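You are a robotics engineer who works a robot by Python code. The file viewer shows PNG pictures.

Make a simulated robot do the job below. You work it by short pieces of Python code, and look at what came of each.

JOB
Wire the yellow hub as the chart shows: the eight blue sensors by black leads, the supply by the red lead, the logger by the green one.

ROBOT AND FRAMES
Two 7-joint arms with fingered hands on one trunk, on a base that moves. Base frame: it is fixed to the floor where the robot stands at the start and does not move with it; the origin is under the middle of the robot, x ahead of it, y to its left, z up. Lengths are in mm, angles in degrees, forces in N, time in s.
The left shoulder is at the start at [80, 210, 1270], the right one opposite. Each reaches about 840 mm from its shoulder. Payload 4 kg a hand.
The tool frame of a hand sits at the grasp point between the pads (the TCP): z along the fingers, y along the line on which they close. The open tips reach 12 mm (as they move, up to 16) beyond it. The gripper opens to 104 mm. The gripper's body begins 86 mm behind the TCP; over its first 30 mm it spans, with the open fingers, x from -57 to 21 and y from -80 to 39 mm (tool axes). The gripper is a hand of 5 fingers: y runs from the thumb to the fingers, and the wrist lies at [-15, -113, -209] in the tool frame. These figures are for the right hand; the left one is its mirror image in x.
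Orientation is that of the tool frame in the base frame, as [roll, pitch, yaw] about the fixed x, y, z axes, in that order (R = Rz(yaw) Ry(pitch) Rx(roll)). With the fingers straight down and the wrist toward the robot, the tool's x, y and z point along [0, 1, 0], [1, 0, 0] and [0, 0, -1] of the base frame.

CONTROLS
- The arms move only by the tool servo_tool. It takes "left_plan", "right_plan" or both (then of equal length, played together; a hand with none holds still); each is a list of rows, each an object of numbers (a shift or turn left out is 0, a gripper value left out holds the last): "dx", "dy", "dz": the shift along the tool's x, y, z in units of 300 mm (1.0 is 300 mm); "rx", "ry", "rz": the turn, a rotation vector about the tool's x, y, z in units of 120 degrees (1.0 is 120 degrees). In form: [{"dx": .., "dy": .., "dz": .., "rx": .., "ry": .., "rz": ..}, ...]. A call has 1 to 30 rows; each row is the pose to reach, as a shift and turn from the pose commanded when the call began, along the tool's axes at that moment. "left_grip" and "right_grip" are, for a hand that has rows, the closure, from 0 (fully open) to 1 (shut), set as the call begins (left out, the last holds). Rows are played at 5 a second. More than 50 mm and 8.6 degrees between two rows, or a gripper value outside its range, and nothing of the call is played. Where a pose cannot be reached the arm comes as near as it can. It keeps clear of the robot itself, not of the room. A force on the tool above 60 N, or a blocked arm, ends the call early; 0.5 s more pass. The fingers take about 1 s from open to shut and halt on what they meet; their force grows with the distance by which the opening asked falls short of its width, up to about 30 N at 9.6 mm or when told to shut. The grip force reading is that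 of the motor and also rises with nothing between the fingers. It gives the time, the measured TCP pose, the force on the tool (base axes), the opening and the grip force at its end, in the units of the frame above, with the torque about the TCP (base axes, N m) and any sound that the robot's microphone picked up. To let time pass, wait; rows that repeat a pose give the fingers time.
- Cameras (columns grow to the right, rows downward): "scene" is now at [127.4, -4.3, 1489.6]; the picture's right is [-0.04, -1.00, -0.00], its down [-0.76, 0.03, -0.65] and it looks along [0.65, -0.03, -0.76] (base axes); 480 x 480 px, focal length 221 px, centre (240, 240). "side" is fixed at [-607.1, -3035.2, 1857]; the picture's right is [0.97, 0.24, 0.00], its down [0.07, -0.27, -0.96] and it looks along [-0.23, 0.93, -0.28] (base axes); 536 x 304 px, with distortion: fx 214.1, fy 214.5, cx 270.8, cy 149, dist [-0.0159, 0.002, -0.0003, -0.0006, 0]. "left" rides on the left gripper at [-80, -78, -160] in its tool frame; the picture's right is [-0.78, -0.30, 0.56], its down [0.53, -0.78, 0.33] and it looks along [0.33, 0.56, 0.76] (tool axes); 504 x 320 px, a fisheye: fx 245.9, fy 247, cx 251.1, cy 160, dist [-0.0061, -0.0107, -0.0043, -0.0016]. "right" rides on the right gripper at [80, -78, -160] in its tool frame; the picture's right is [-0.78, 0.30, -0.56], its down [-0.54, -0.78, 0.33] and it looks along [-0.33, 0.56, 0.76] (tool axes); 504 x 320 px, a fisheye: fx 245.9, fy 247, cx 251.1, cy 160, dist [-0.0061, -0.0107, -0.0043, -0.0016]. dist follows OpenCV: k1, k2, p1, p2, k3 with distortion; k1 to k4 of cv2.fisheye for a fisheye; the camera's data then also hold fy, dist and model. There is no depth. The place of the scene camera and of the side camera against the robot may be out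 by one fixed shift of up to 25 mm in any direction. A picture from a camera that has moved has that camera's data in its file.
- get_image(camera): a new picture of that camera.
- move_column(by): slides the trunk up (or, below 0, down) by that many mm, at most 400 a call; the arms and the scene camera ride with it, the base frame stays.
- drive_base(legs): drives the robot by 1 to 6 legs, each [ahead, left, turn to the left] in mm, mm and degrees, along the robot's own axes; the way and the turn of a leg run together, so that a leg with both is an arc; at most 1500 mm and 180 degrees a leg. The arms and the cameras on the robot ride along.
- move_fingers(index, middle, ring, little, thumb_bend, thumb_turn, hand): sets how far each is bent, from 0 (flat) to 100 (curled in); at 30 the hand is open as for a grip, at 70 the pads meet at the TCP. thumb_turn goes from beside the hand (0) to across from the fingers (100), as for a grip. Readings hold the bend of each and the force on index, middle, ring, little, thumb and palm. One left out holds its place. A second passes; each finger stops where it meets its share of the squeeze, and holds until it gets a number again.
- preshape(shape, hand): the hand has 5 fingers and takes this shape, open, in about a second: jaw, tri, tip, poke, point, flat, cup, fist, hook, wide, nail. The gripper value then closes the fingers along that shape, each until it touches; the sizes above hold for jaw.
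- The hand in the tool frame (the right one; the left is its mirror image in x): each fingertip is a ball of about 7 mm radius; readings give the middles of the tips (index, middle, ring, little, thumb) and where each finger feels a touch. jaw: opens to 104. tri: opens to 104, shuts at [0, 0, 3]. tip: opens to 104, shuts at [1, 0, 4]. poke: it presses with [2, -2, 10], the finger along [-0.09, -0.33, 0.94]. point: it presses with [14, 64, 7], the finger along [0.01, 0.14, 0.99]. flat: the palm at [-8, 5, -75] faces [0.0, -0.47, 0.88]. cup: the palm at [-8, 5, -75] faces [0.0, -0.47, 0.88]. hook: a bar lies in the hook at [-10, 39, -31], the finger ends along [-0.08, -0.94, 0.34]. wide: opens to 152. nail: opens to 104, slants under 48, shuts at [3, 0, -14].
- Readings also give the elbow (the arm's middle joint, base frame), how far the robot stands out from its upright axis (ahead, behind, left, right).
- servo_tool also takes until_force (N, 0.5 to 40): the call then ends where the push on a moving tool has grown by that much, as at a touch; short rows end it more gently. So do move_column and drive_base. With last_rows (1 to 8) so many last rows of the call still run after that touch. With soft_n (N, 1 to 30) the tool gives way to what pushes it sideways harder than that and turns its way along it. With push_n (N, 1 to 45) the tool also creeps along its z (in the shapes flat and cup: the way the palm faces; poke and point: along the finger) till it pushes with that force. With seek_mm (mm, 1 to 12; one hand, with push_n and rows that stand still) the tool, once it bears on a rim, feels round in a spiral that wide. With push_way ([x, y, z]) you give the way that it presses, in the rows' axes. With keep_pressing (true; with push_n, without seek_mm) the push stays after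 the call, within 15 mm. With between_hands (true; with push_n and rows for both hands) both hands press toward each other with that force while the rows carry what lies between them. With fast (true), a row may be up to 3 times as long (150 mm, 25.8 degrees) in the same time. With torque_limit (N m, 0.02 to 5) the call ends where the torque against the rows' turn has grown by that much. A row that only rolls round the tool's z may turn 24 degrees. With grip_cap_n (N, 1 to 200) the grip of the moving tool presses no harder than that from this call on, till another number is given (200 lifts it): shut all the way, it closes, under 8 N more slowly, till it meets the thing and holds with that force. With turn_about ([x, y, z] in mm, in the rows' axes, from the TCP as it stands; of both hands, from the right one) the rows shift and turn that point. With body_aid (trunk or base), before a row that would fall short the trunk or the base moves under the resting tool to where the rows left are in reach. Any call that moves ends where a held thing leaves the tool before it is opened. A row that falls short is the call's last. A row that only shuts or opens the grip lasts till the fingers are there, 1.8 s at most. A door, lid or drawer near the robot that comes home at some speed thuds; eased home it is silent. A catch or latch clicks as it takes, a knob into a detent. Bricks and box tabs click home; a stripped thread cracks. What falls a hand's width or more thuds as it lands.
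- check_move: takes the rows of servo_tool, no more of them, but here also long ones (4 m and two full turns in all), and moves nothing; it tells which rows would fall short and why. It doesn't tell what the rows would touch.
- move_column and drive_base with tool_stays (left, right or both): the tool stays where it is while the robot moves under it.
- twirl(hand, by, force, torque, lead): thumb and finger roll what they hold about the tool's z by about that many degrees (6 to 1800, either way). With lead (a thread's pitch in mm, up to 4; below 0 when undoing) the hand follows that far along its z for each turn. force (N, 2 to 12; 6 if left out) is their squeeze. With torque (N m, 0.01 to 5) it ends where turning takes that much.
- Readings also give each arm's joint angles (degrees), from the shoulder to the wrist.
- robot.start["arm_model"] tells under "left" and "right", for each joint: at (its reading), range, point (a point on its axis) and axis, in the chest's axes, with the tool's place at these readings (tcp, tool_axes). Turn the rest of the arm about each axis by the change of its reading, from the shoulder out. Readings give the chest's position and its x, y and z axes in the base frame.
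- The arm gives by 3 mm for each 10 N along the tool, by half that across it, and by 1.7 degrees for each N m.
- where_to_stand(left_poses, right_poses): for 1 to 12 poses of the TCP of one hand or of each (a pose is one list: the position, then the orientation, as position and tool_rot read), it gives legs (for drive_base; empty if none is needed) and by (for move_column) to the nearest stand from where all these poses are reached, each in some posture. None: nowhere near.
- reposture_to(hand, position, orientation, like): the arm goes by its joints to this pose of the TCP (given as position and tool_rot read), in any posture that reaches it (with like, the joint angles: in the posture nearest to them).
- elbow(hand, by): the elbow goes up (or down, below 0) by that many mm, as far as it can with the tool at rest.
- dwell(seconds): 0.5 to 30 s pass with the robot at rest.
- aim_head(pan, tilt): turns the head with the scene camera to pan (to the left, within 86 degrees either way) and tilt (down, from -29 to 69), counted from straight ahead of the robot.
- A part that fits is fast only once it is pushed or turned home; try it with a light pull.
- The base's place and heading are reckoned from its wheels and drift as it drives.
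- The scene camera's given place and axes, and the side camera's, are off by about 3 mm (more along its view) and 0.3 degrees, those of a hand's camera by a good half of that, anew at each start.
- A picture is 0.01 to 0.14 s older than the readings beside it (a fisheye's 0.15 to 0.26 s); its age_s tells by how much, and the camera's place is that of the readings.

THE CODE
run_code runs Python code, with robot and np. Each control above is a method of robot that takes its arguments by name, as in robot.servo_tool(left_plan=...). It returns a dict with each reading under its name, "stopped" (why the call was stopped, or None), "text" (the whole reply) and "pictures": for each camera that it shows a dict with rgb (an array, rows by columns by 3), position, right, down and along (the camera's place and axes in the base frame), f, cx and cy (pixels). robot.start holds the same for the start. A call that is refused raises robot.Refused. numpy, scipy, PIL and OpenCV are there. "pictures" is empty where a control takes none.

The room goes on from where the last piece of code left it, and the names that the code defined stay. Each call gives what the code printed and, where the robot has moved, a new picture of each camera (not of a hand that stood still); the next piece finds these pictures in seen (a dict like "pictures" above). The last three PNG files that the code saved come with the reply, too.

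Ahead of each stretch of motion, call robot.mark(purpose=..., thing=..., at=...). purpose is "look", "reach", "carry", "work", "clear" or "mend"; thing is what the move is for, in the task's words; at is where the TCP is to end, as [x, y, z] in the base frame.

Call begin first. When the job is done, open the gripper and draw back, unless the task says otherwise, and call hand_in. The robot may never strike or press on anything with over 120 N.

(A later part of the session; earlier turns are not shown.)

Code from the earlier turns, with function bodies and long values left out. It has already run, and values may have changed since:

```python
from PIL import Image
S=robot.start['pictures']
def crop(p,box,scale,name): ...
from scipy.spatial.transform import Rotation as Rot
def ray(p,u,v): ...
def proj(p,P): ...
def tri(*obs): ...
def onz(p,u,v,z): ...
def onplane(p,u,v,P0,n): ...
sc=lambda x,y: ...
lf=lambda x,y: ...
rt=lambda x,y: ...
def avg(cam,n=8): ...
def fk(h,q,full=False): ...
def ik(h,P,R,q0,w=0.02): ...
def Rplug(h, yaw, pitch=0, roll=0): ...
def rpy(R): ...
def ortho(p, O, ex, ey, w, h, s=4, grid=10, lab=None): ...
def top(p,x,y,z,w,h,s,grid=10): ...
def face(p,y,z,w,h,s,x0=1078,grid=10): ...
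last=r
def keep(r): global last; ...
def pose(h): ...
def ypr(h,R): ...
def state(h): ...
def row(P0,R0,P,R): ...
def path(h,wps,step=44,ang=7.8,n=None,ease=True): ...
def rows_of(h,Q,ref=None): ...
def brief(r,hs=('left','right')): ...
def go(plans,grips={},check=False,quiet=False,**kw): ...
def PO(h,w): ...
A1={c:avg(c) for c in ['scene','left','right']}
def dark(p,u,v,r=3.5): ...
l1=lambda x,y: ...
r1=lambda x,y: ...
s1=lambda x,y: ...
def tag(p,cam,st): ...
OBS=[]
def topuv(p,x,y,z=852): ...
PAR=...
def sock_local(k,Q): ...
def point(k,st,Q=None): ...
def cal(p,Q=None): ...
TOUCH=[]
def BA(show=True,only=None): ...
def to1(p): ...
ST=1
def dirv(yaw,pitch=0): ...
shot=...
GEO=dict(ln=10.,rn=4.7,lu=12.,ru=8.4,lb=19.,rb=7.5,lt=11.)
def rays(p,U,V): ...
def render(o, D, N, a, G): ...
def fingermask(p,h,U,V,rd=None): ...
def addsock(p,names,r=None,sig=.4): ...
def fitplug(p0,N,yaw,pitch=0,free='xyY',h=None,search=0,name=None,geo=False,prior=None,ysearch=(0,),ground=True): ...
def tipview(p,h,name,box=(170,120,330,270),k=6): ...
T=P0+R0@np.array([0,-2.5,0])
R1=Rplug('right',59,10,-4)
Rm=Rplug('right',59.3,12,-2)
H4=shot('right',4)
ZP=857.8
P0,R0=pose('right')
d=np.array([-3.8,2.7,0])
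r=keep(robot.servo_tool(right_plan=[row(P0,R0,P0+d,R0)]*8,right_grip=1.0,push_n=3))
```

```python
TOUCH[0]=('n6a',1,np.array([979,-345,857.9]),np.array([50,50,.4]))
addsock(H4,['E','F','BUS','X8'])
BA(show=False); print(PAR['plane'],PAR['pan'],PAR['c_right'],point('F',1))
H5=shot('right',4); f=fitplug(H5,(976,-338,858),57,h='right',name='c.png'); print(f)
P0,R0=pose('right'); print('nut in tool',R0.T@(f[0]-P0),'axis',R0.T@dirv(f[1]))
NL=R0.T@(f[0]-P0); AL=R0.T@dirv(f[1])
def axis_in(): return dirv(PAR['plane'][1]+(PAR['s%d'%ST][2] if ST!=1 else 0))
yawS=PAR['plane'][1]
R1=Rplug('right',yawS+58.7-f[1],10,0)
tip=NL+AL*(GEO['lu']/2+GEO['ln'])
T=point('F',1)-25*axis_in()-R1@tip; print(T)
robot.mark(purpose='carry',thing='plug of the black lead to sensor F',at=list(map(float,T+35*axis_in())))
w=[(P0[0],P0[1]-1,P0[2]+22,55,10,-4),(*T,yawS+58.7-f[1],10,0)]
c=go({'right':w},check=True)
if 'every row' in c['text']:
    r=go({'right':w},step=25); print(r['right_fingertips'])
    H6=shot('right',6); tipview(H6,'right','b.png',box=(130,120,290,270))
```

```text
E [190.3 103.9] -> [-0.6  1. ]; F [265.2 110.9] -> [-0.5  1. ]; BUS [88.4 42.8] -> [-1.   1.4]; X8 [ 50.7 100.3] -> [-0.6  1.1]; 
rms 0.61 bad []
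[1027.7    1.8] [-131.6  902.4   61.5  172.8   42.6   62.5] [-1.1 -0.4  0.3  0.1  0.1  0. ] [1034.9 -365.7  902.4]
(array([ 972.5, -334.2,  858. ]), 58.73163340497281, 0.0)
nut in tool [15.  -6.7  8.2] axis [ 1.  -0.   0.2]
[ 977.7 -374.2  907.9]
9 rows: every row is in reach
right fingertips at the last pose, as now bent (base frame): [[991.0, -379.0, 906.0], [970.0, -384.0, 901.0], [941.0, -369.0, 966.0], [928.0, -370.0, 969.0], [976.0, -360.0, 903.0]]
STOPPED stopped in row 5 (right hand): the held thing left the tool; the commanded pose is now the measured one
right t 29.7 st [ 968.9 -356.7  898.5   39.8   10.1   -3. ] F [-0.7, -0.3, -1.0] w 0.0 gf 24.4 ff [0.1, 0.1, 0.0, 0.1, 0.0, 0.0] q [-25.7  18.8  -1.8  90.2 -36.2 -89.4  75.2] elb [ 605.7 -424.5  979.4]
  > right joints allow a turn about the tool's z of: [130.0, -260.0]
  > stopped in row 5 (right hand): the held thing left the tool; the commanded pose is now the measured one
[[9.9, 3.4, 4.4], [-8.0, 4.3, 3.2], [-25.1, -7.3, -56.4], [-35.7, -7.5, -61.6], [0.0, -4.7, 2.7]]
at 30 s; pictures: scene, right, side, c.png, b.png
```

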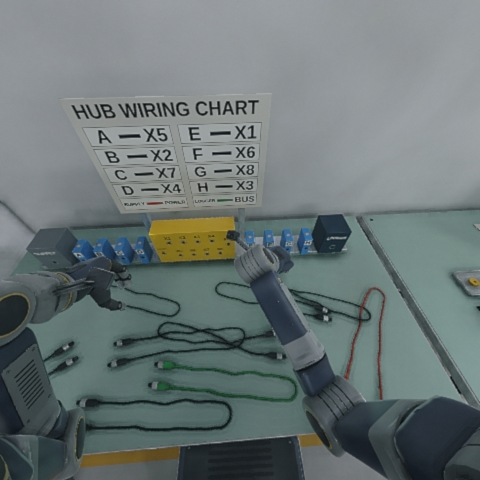

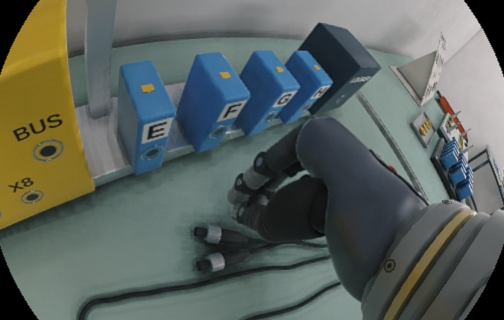

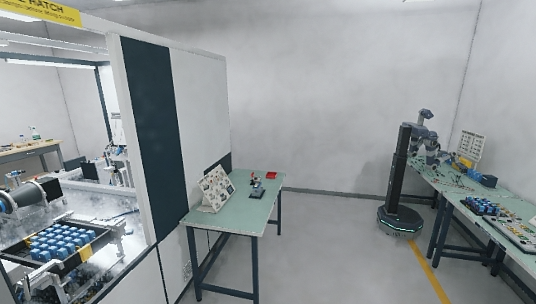

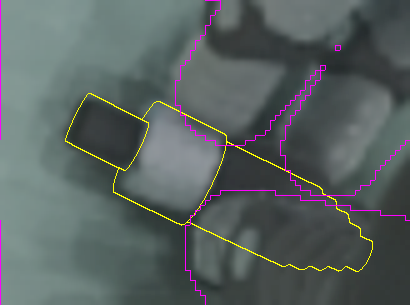

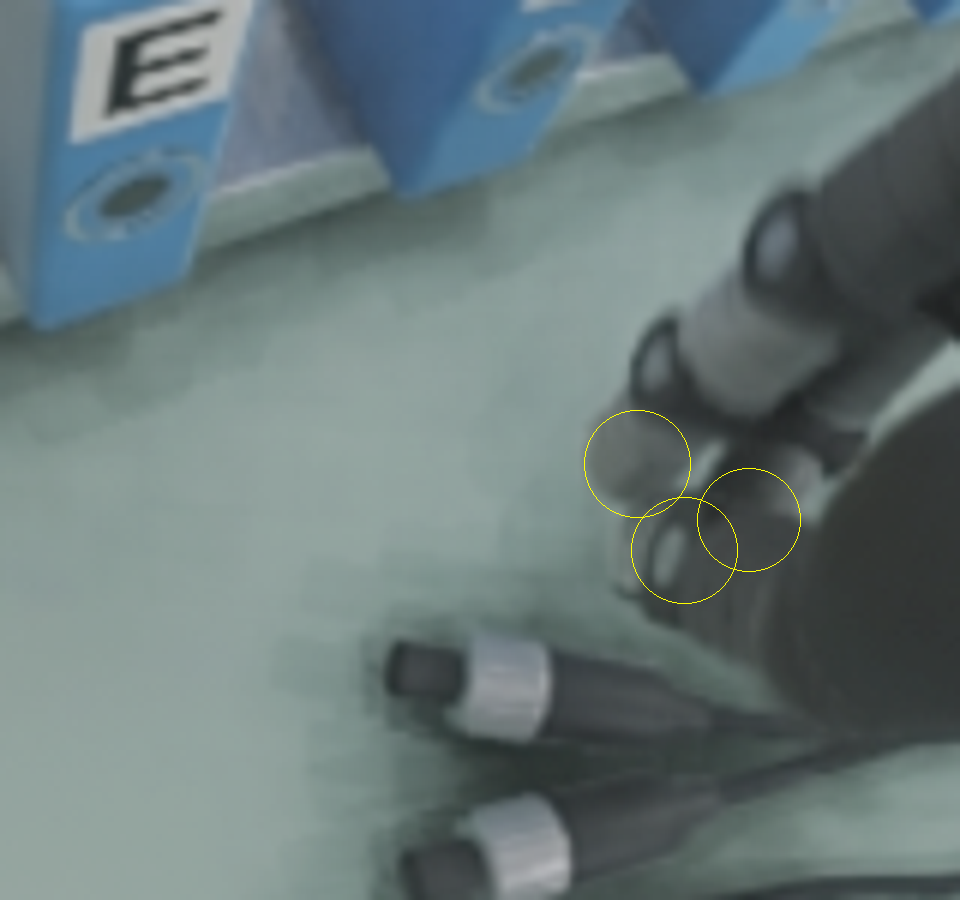

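```python
addsock(H6,['E','F','BUS','X8']); BA(show=False); print(PAR['plane'],PAR['pan'],PAR['c_right'],point('F',1))
top(cal(H6),930,-360,ZP,200,140,6).save('b.png')
a=onz(cal(H6),130+508/6-.5,120+688/6-.5,ZP); b=onz(cal(H6),130+522/6-.5,120+848/6-.5,ZP); print(a,b)
print(fitplug(H6,a,60,h='right',name='a.png')); print(fitplug(H6,b,80,h='right',name='c.png'))
```

```text
E [152.8 152.3] -> [-0.8 -0.1]; F [219.9 131.1] -> [-0.9 -0.1]; BUS [ 48.3 150.4] -> [-0.7 -0. ]; X8 [ 32. 197.] -> [-0.4 -0.2]; 
rms 0.6 bad [('right', 1, 'F', [-1.0, -0.5])]
[1029.     1.8] [-132.1  902.2   61.5  172.6   42.7   62.4] [-1.3 -1.4  1.3  0.   0.2  0. ] [1036.  -366.1  902.2]
[ 963.4 -337.4  857.8] [ 941.8 -327.2  857.8]
(array([ 963.8, -335.6,  857.8]), 52.90118254995302, 0.0)
(array([ 939.1, -327.2,  857.8]), 128.87717815625865, 0.0)
at 30 s; pictures: b.png, a.png, c.png
```

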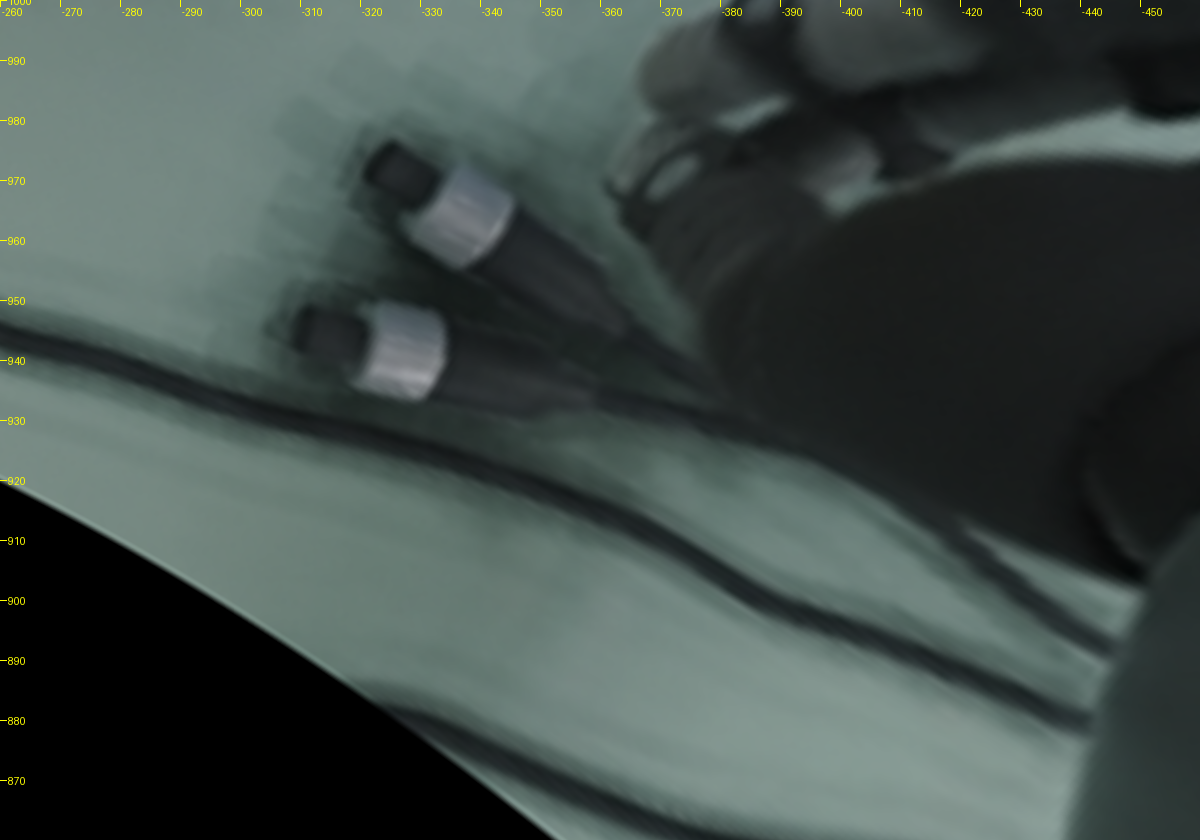

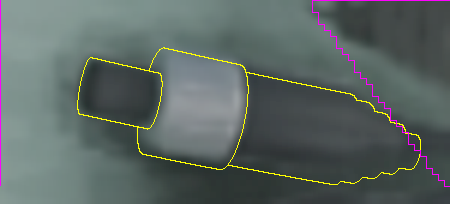

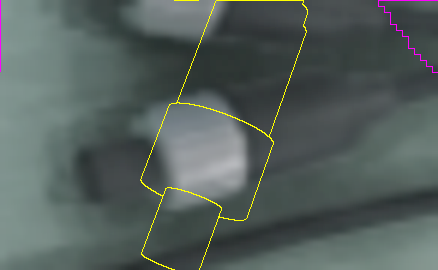

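```python
robot.mark(purpose='mend',thing='plug of the black lead that slipped',at=[957,-345,855])
go({'right':[(953,-352,905,53,20,0)]},{'right':0.6})
r=keep(robot.preshape(shape='nail',hand='right')); print(r['right_fingertips'],r['right_bend'])
P0,R0=pose('right')
r=keep(robot.servo_tool(right_plan=[row(P0,R0,P0+(0,0,-4*i),R0) for i in range(1,5)],right_grip=0.75))
brief(r,['right']); print(r['right_fingertips'],r['right_bend'])
H7=shot('right',6); tipview(H7,'right','b.png',box=(160,120,330,290))
top(cal(H7),940,-350,ZP,160,120,7).save('a.png')
```

```text
right t 31.3 st [ 953.1 -353.   905.7   52.6   20.     0.1] F [0.0, -0.8, -0.1] w 42.1 gf 0.1 ff [0.0, 0.1, 0.1, 0.0, 0.1, 0.1] q [-21.3   8.2   0.6 102.9 -22.3 -76.   63.6] elb [ 555.2 -451.2  969.7]
  > right joints allow a turn about the tool's z of: [170.0, -250.0]
[[2.1, 54.9, 3.7], [-9.0, -3.8, -43.6], [-25.4, -6.7, -55.2], [-35.7, -7.5, -61.6], [0.3, -58.5, 1.3]] [32.0, 91.0, 95.0, 96.0, 30.0, 97.0]
right t 33.5 st [ 953.2 -353.5  889.    52.6   19.9    0. ] F [-0.2, 0.9, 0.2] w 35.3 gf 2.8 ff [0.0, 0.0, 0.0, 0.0, 0.0, 0.0] q [-21.3   7.    0.5 100.9 -22.8 -73.1  65. ] elb [ 549.8 -453.7  971.5]
  > right joints allow a turn about the tool's z of: [170.0, -240.0]
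[[2.7, 21.5, -14.0], [-9.2, -3.8, -47.2], [-25.4, -6.7, -55.2], [-35.7, -7.5, -61.6], [1.1, -28.2, -13.7]] [71.0, 93.0, 95.0, 96.0, 40.0, 100.0]
at 34 s; pictures: scene, right, side, b.png, a.png
```

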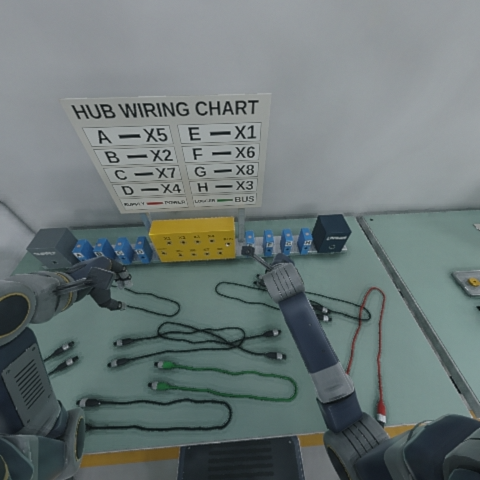

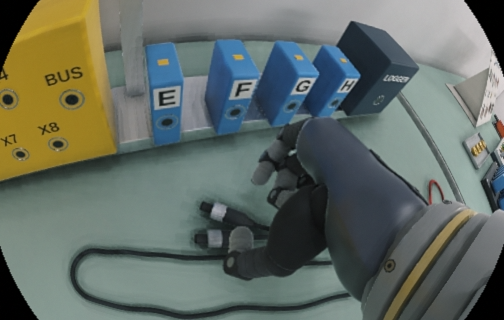

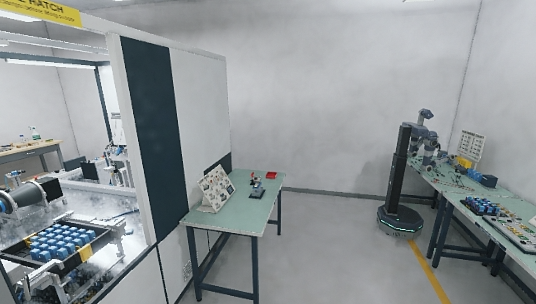

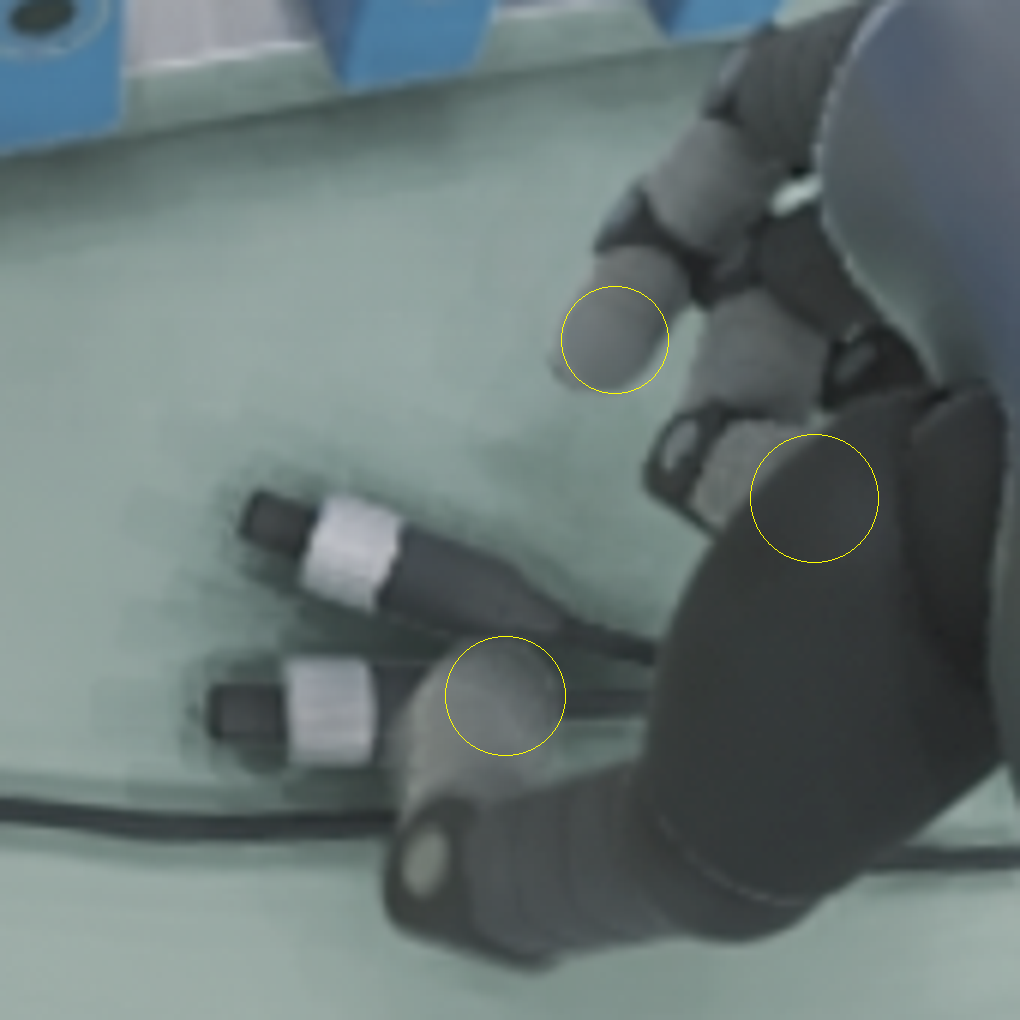

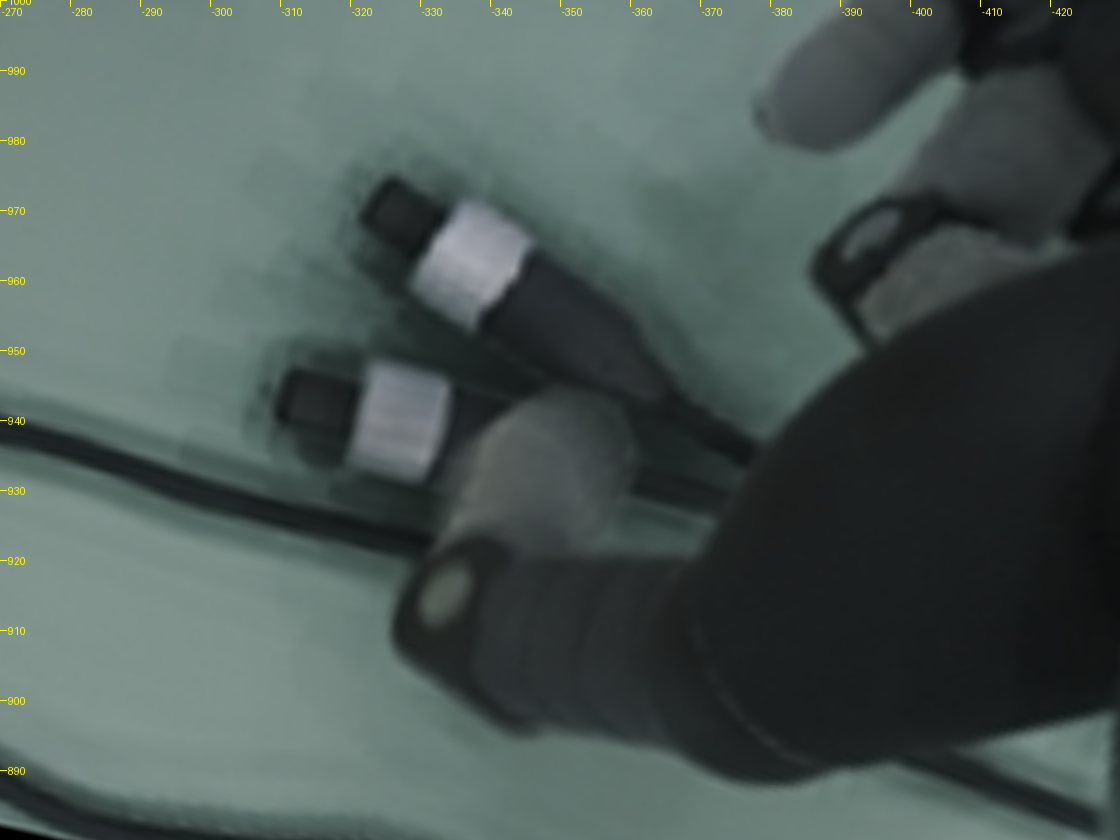

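```python
P0,R0=pose('right'); q=cal(H7)
def toolpt(u,v,x): return R0.T@(onplane(q,160+u/6-.5,120+v/6-.5,P0+R0[:,0]*x,R0[:,0])-P0)
for nm,(u,v,x) in dict(thumbIP=(425,862,11),thumbIPout=(385,900,3),thumbdors=(400,730,2),idxDIP=(622,218,10),nail=(556,375,6),nail0=(570,390,2),midDIP=(680,452,-1),idxPIP=(735,65,11),thumbMCP=(740,850,8)).items(): print(nm,toolpt(u,v,x))
addsock(H7,['E','F','G','BUS','X8','X7','X4']); BA(show=False); print(PAR['plane'],PAR['pan'],PAR['c_right'],point('F',1))
S2=shot('scene',6)
top(cal(S2),850,-400,ZP,600,400,2.2,20).save('a.png')
print(fitplug(A1['right'],(823,-506,ZP),-104))
c=go({'right':[(900,-450,1000,60,15,0),(720,-740,1060,80,10,0)],'left':[(800,-200,1020,-90,15,0),(830,-478,900,-104,20,0)]},check=True)
```

```text
thumbIP [ 11.  -52.8 -27.4]
thumbIPout [  3.  -54.8  -6.1]
thumbdors [  2.  -31.6   8.2]
idxDIP [ 10.   34.7 -18.9]
nail [ 6.  15.9 -7.8]
nail0 [ 2.  16.8 -5.2]
midDIP [ -1.    1.9 -31.1]
idxPIP [ 11.   51.4 -37.3]
thumbMCP [  8.  -50.5 -70.7]
E [166.3 121.1] -> [0.4 0.8]; F [234.  111.3] -> [0.7 0.8]; G [290.3 105.1] -> [1.  0.7]; BUS [71.8 98.9] -> [-0.4  0.6]; X8 [ 58.  143.2] -> [-0.3  0.8]; X7 [ 20.6 153.2] -> [-0.5  0.9]; X4 [ 8.  98.8] -> [-0.6  0.6]; 
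rms 0.67 bad [('right', 1, 'X8', [0.1, 1.1])]
[1029.     1.8] [-131.   901.4   61.7  173.2   42.8   62.5] [-2.  -1.   1.3  0.1  0.2  0.1] [1036.1 -365.8  901.4]
(array([ 822.2, -503. ,  857.8]), -106.89083151109027, 0.0)
13 rows: every row is in reach
left fingertips at the last pose, as now bent (base frame): [[850.0, -492.0, 899.0], [854.0, -476.0, 893.0], [832.0, -435.0, 943.0], [834.0, -422.0, 946.0], [804.0, -473.0, 897.0]]
right fingertips at the last pose, as now bent (base frame): [[742.0, -745.0, 1073.0], [715.0, -757.0, 1103.0], [709.0, -773.0, 1108.0], [706.0, -785.0, 1113.0], [699.0, -737.0, 1074.0]]
at 34 s; pictures: scene, side, a.png
```

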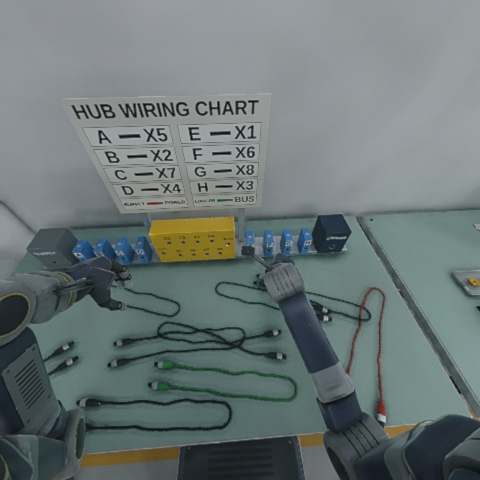

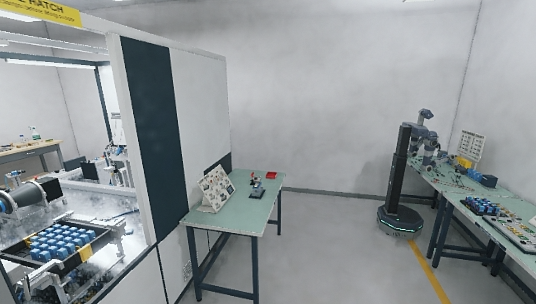

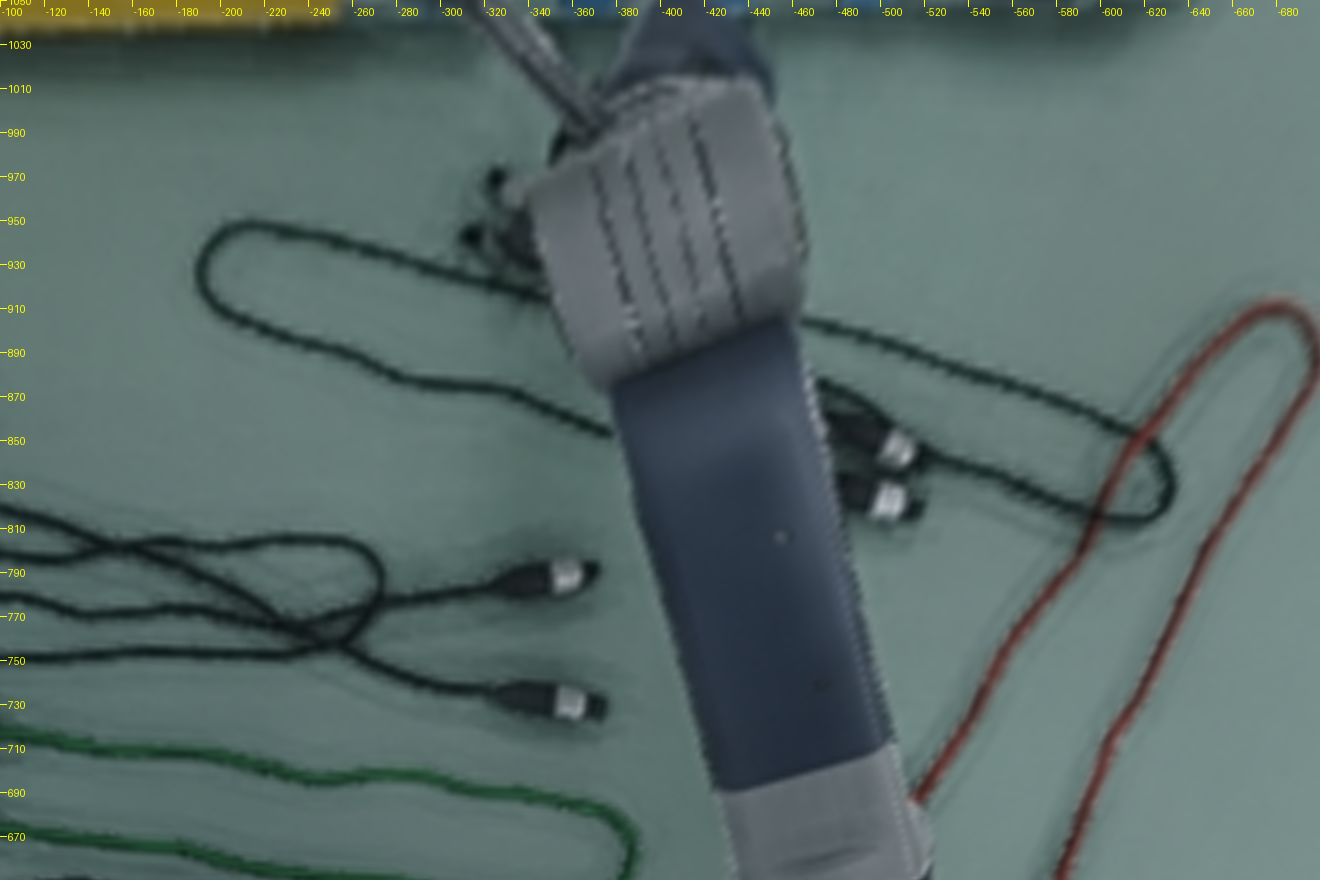

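```python
ims=[top(cal(p),760,-520,ZP,440,480,1.5,40) for p in (A1['scene'],S2)]
Image.fromarray(np.hstack([np.array(i) for i in ims])).save('a.png')
ims=[top(cal(p),760,50,ZP,700,440,1.0,50) for p in (A1['scene'],S2)]
Image.fromarray(np.hstack([np.array(i) for i in ims])).save('b.png')
ims=[top(to1(p),760,-520,ZP,440,480,1.5,40) for p in (tag(S['scene'],'scene',0),A1['right'])]
Image.fromarray(np.hstack([np.array(i) for i in ims])).save('c.png')
```

```text
at 34 s; pictures: a.png, b.png, c.png
```

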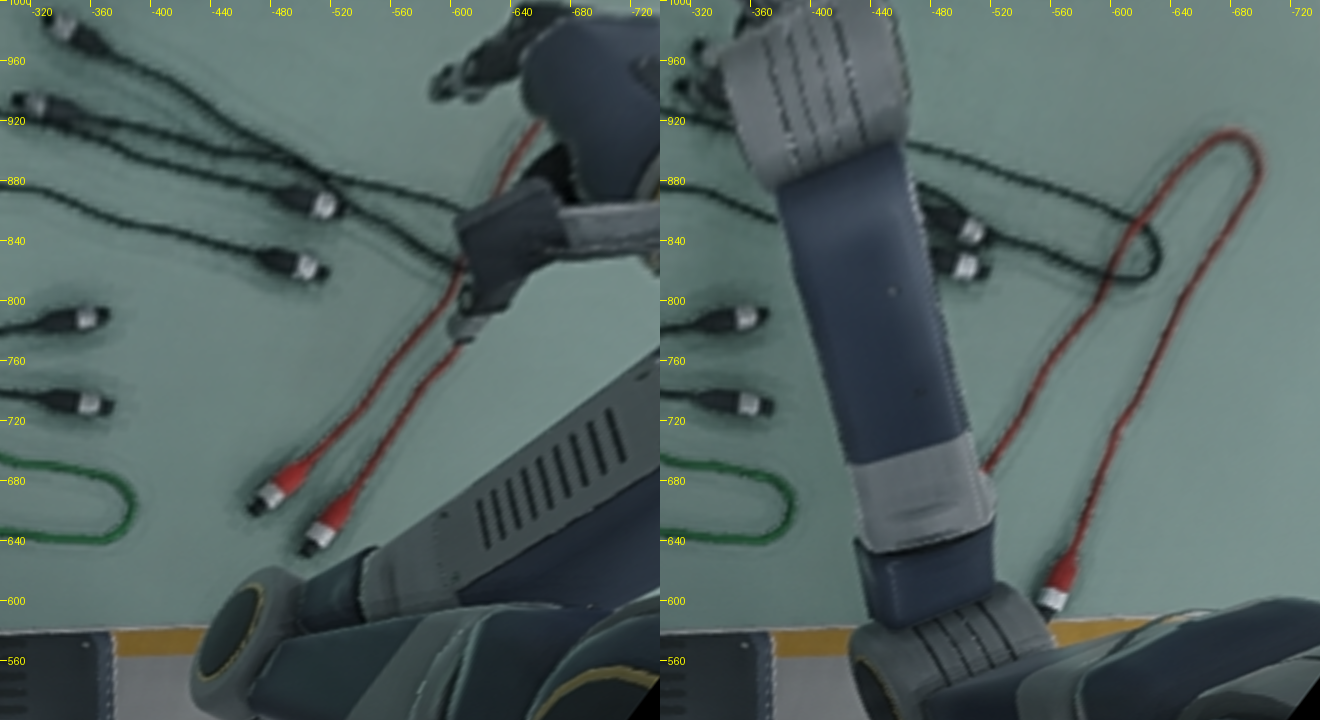

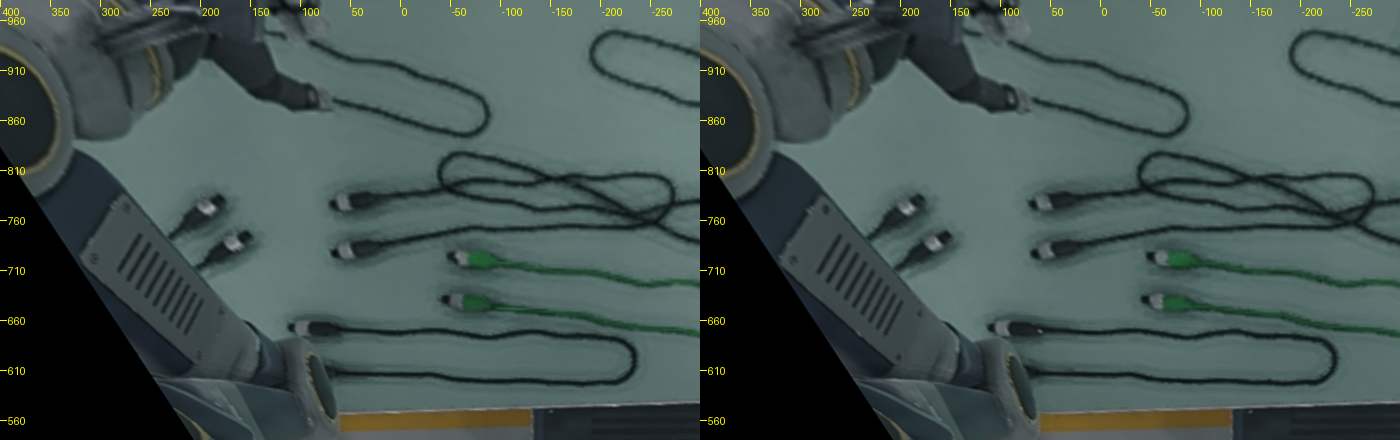

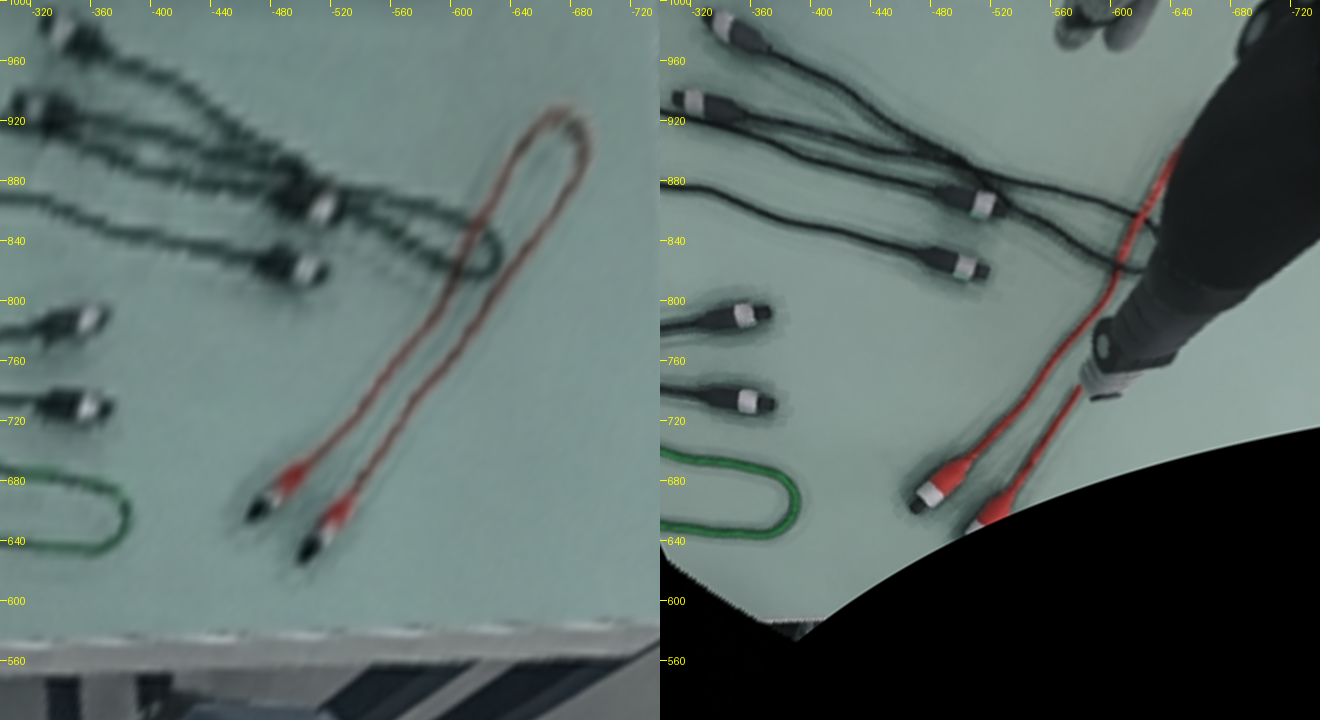

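```python
def pinch_local(h): return np.array([2.2 if h=='right' else -2.2,-3.3,-14.])
def tcp_for(h,X,yaw,pitch,roll=0,loc=None):
    return np.r_[np.array(X)-Rplug(h,yaw,pitch,roll)@(pinch_local(h) if loc is None else loc),yaw,pitch,roll]
n=np.array([824,-502,ZP]); yw=-107
robot.mark(purpose='reach',thing='plug of a black lead (for hub port X7)',at=list(map(float,tcp_for('left',n-12*dirv(yw),yw,20)[:3])))
keep(robot.preshape(shape='nail',hand='left'))
hov=tcp_for('left',n-22*dirv(yw)+(0,0,45),yw,20)
r=go({'right':[(915,-430,980,58,17,0),(720,-740,1060,80,10,0)],'left':[(815,-200,1020,-90,15,0),hov]},{'left':0.81})
print(r['left_fingertips'],r['left_bend'])
H8=shot('left',6); tipview(H8,'left','b.png',box=(180,120,350,290))
top(cal(H8),840,-490,ZP,160,120,7).save('a.png')
```

```text
right t 39.2 st [ 722.4 -740.  1058.7   80.3   10.3   -0.3] F [-0.6, -0.1, 0.5] w 26.5 gf 0.1 ff [0.0, 0.0, 0.0, 0.0, 0.1, 0.0] q [  97.5   36.6  -23.7  108.4   60.6 -115.4  -22.6] elb [ 505.5 -622.3 1018.4]
left t 39.2 st [ 832.5 -485.7  887.9 -107.1   19.9   -0.3] F [0.2, 0.5, -0.4] w 20.5 gf 0.0 ff [0.0, 0.0, 0.0, 0.0, 0.0, 0.0] q [-17.9  37.7 -63.   79.2   6.8 -65.1  73.5] elb [ 706.2  -78.5 1027.4]
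  > left joints allow a turn about the tool's z of: [60.0, -110.0]
  > right joints allow a turn about the tool's z of: [60.0, -160.0]
[[-3.1, 16.6, -13.8], [9.3, -4.0, -46.8], [25.0, -7.5, -54.4], [36.2, -7.2, -62.1], [-3.6, -17.4, -15.2]] [72.0, 93.0, 95.0, 96.0, 50.0, 100.0]
at 39 s; pictures: scene, right, left, side, b.png, a.png
```

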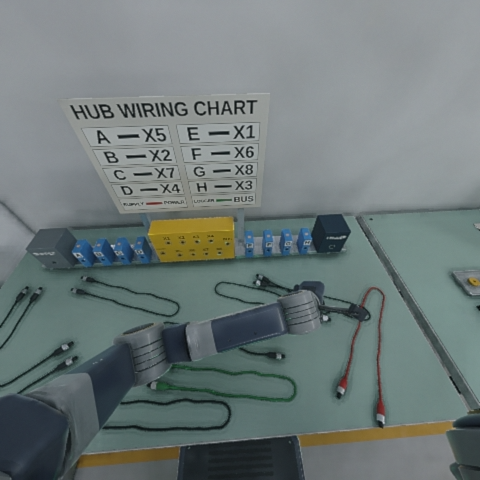

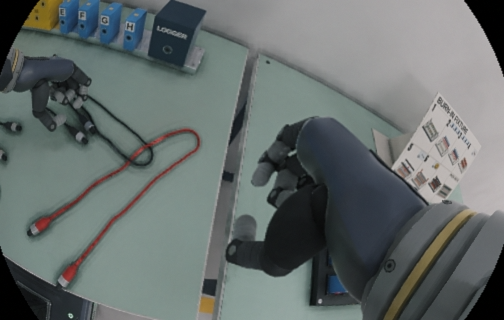

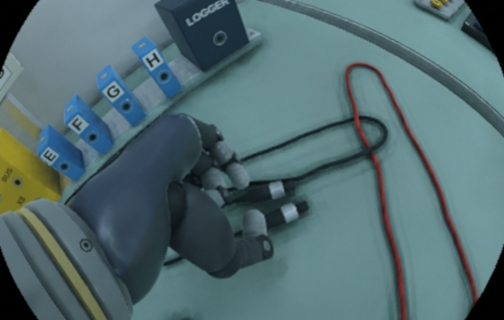

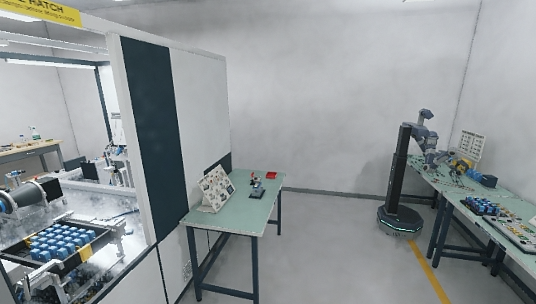

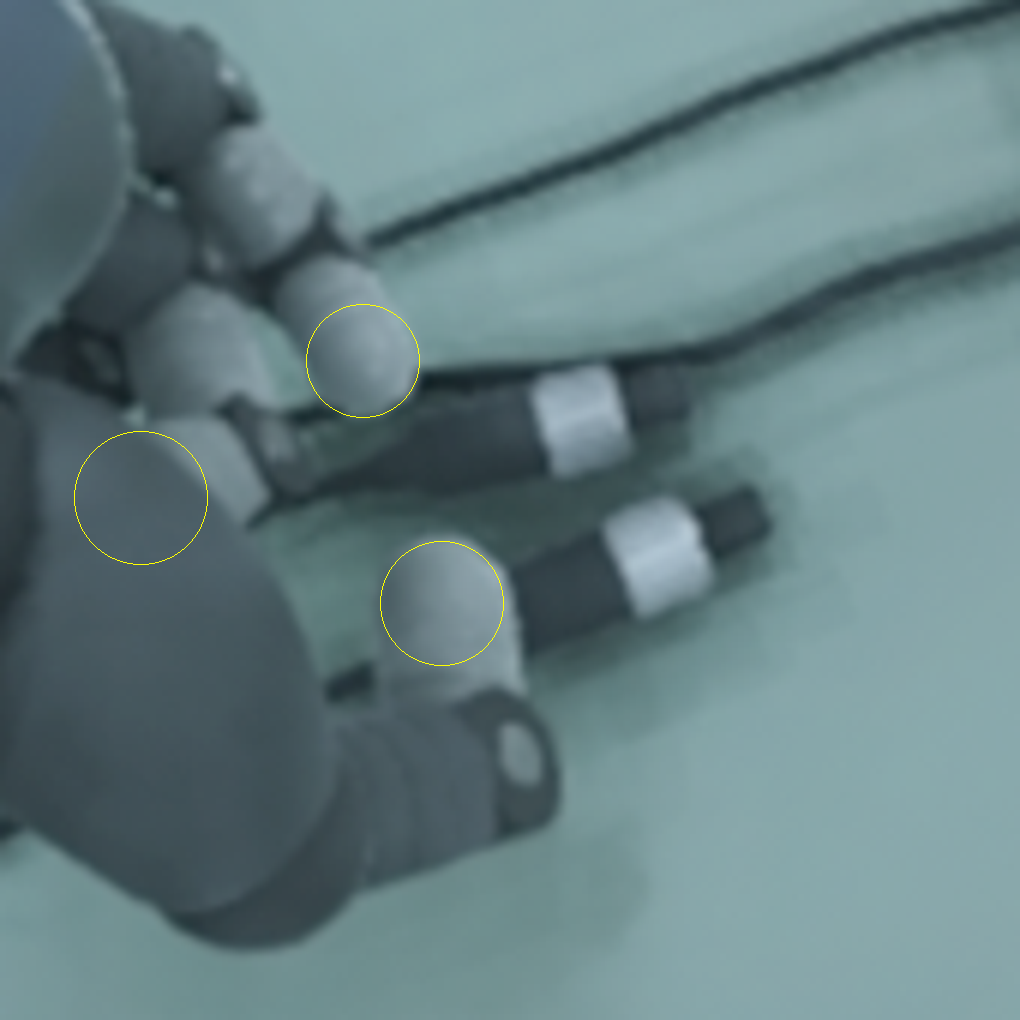

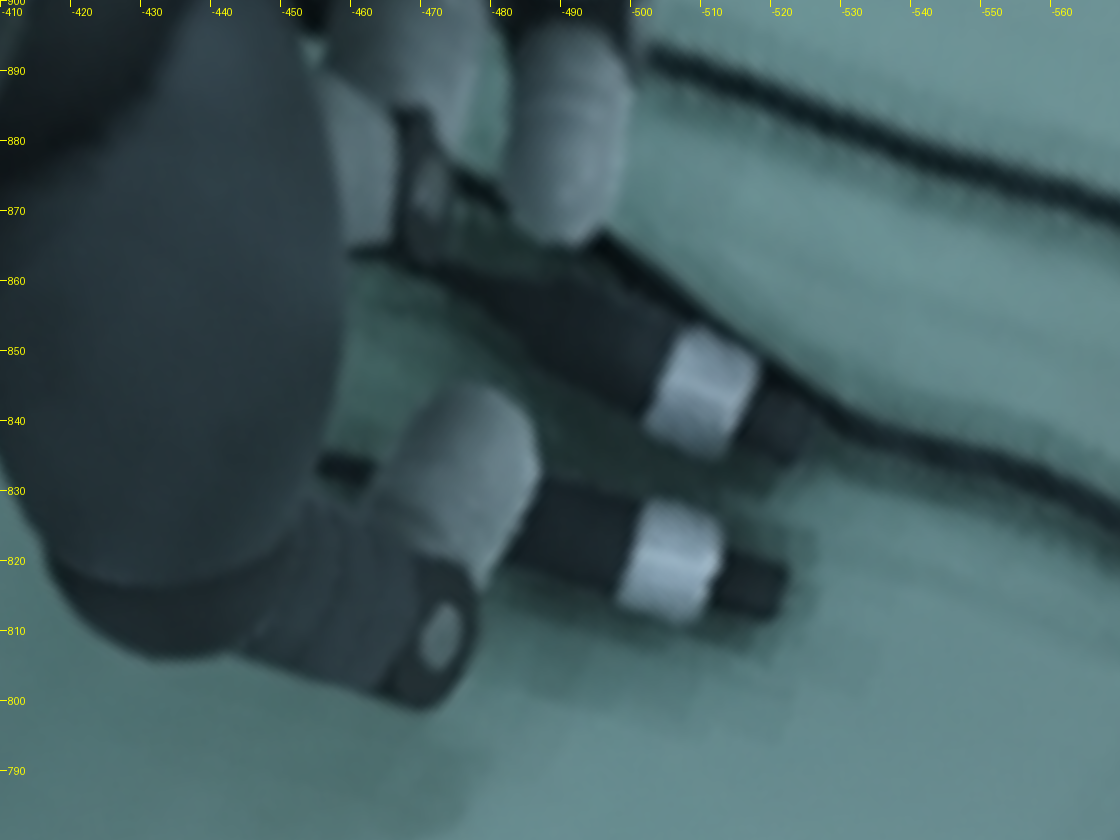

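```python
def fingermask(p,h,U,V,rd=None):
    rd=rd or p.get('rd') or last; P=np.array(rd[h+'_position']);R=Rot.from_euler('xyz',rd[h+'_tool_rot'],degrees=True).as_matrix()
    t=np.array(rd[h+'_fingertips']); D=rays(p,U,V); m=np.zeros(U.shape,bool); s=1 if h=='right' else -1
    ip=t[4]+(0,-25,-13)
    for a,b,r0,r1 in((t[0],t[0]+(0,15,-8),8,9),(t[4],ip,8.5,10),(ip,(0,-47,-65),11,13),((0,-42,-65),(0,-40,-90),20,22),(t[1],t[1]+(0,8,15),9,9)):
        for f in np.linspace(0,1,10):
            c=P+R@(np.array(a)*(1-f)+f*np.array(b))-p['position']
            m|=np.linalg.norm(np.cross(D,c),axis=-1)<r0+f*(r1-r0)
    return m
def shot(cam,n=4):
    p=tag(avg(cam,n),cam,ST); p['rd']=last; return p
HR=shot('right',6)
addsock(H8,['E','F','G','H']); addsock(HR,['F','G','H'])
crop(H8,(190,15,250,65),8,'c.png'); crop(HR,(140,25,200,75),8,'b.png')
print(proj(cal(H8),point('LOG',1)),proj(cal(HR),point('LOG',1)))
BA()
f=fitplug(H8,(820,-505.5,ZP),-104,h='left',name='a.png');print(f)
print(fitplug(HR,f[0],f[1]))
```

```text
E [ 62.  166.2] -> [1.9 0. ]; F [ 90.  136.9] -> [ 2.2 -0.1]; G [123.6 106.1] -> [2.3 0.1]; H [161.2  75.8] -> [2.4 0.3]; 
F [83.1 25.5] -> [-1.4  0.3]; G [105.2  30.7] -> [-1.4  0.3]; H [129.7  37.2] -> [-1.5  0.2]; 
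[216.3  38. ] [167.9  48.9]
c_left [-0.66, 0.36, 4.32, -0.45, 0.18, 0.07] +- [0.96, 0.88, 0.81, 0.17, 0.11, 0.06]
c_right [-2.11, -1.54, 0.77, -0.03, 0.28, 0.21] +- [0.59, 0.67, 0.73, 0.08, 0.08, 0.07]
c_scene [0.11, 0.03, 1.17, -0.02, -0.33, 0.17] +- [1.98, 1.99, 4.0, 0.13, 0.15, 0.11]
shift [8.94, -5.92, -14.09] +- [3.36, 2.93, 3.77]
s0 [7.18, -1.5, -0.43] +- [1.19, 0.88, 0.18]
plane [1030.02, 1.55] +- [0.69, 0.11]
znut [857.85] +- [0.39]
pan [-129.9, 901.91, 61.8, 174.35, 43.07, 62.77] +- [0.68, 0.81, 0.16, 0.41, 0.18, 0.36]
POWER [104.1, 916.66] +- [0.74, 1.19]
BUS [-104.59, 946.39] +- [0.44, 0.77]
SUP [451.58, 901.91] +- [2.28, 2.53]
LOG [-448.23, 902.02] +- [2.04, 2.86]
dz [-0.4, -0.5, 0.09] +- [0.51, 0.62, 2.75]
hub [75.03, 53.54] +- [0.58, 0.56]
rms 0.74 bad [('right', 0, 'n3a', [0.8, -2.1]), ('right', 1, 'X8', [0.1, 1.1])]
(array([ 820.1, -504.7,  857.8]), -107.91150478213976, 0.0)
(array([ 819.1, -503.5,  857.8]), -106.0376837737681, 0.0)
at 39 s; pictures: c.png, b.png, a.png
```

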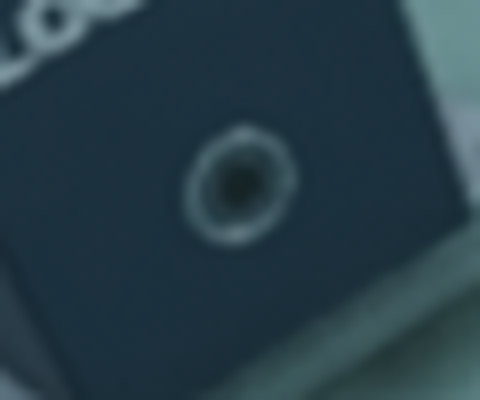

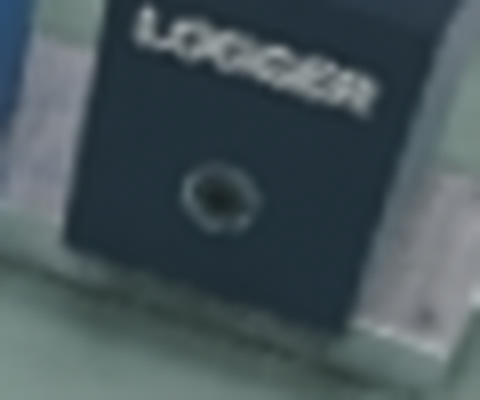

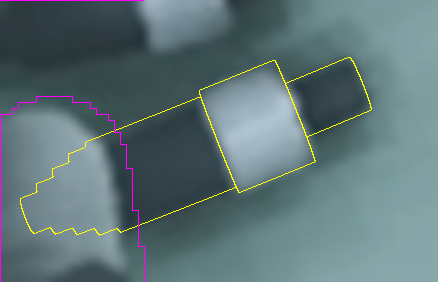

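```python
OBS.append((H8,'LOG',190+240/8-.5,15+186/8-.5,.4)); OBS.append((HR,'LOG',140+220/8-.5,25+197/8-.5,.4))
def hold(h,n,d=(0,0,0),**kw):
    P0,R0=pose(h)
    if 'way' in kw: kw['push_way']=list(map(float,R0.T@np.array(kw.pop('way'),float)))
    if 'grip' in kw: kw[h+'_grip']=kw.pop('grip')
    D=np.atleast_2d(np.array(d,float)); D=np.vstack([D]+[D[-1:]]*(n-len(D)))
    r=keep(robot.servo_tool(**{h+'_plan':[row(P0,R0,P0+x,R0) for x in D]},**kw)); brief(r,[h]); print('  tips',np.array(r[h+'_fingertips'])[[0,4]].tolist()); return r
yw=-107.5; X=np.array([820,-504.3,0])-13*dirv(yw); loc=np.array([-3.3,1.5,-14.3])
go({'left':[tcp_for('left',X+(0,0,878),yw,20,loc=loc),tcp_for('left',X+(0,0,862.5),yw,20,loc=loc)]},{'left':0.78},step=15)
print(last['left_fingertips'])
hold('left',4,push_n=3,way=(0,0,-1))
H9=shot('left',3); tipview(H9,'left','b.png',box=(180,120,350,290),k=5)
```

```text
left t 40.5 st [ 822.  -493.6  853.6 -107.8   20.4    0.9] F [-1.4, -0.1, 9.8] w 23.2 gf 0.0 ff [10.0, 0.0, 0.0, 0.1, 0.0, 0.0] q [-19.9  34.9 -63.7  74.4   2.3 -58.7  76.2] elb [ 693.4  -78.1 1019.2]
  > left_touch: [[-0.3, 26.0, -11.1], -, -, -, -]
  > left joints allow a turn about the tool's z of: [50.0, -100.0]
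[[-4.2, 17.4, -14.7], [9.3, -4.0, -46.8], [25.0, -7.5, -54.4], [36.2, -7.2, -62.1], [-4.1, -20.0, -15.4]]
left t 41.5 st [ 821.8 -493.1  856.8 -107.8   20.2    0.7] F [-1.3, -0.4, 5.4] w 22.6 gf 0.0 ff [5.0, 0.0, 0.0, 0.0, 0.1, 0.0] q [-19.9  35.  -63.5  75.    2.8 -59.6  75.9] elb [ 693.4  -78.1 1019.2]
  > left_mean force: [-1.25, -0.6, 7.27]
  > left_touch: [[0.1, 27.1, -7.2], -, -, -, -]
  > right_mean force: [-0.01, -0.07, 0.13]
  > left joints allow a turn about the tool's z of: [50.0, -100.0]
  tips [[-1.9, 20.2, -11.5], [-4.1, -20.0, -15.4]]
at 42 s; pictures: scene, left, side, b.png
```

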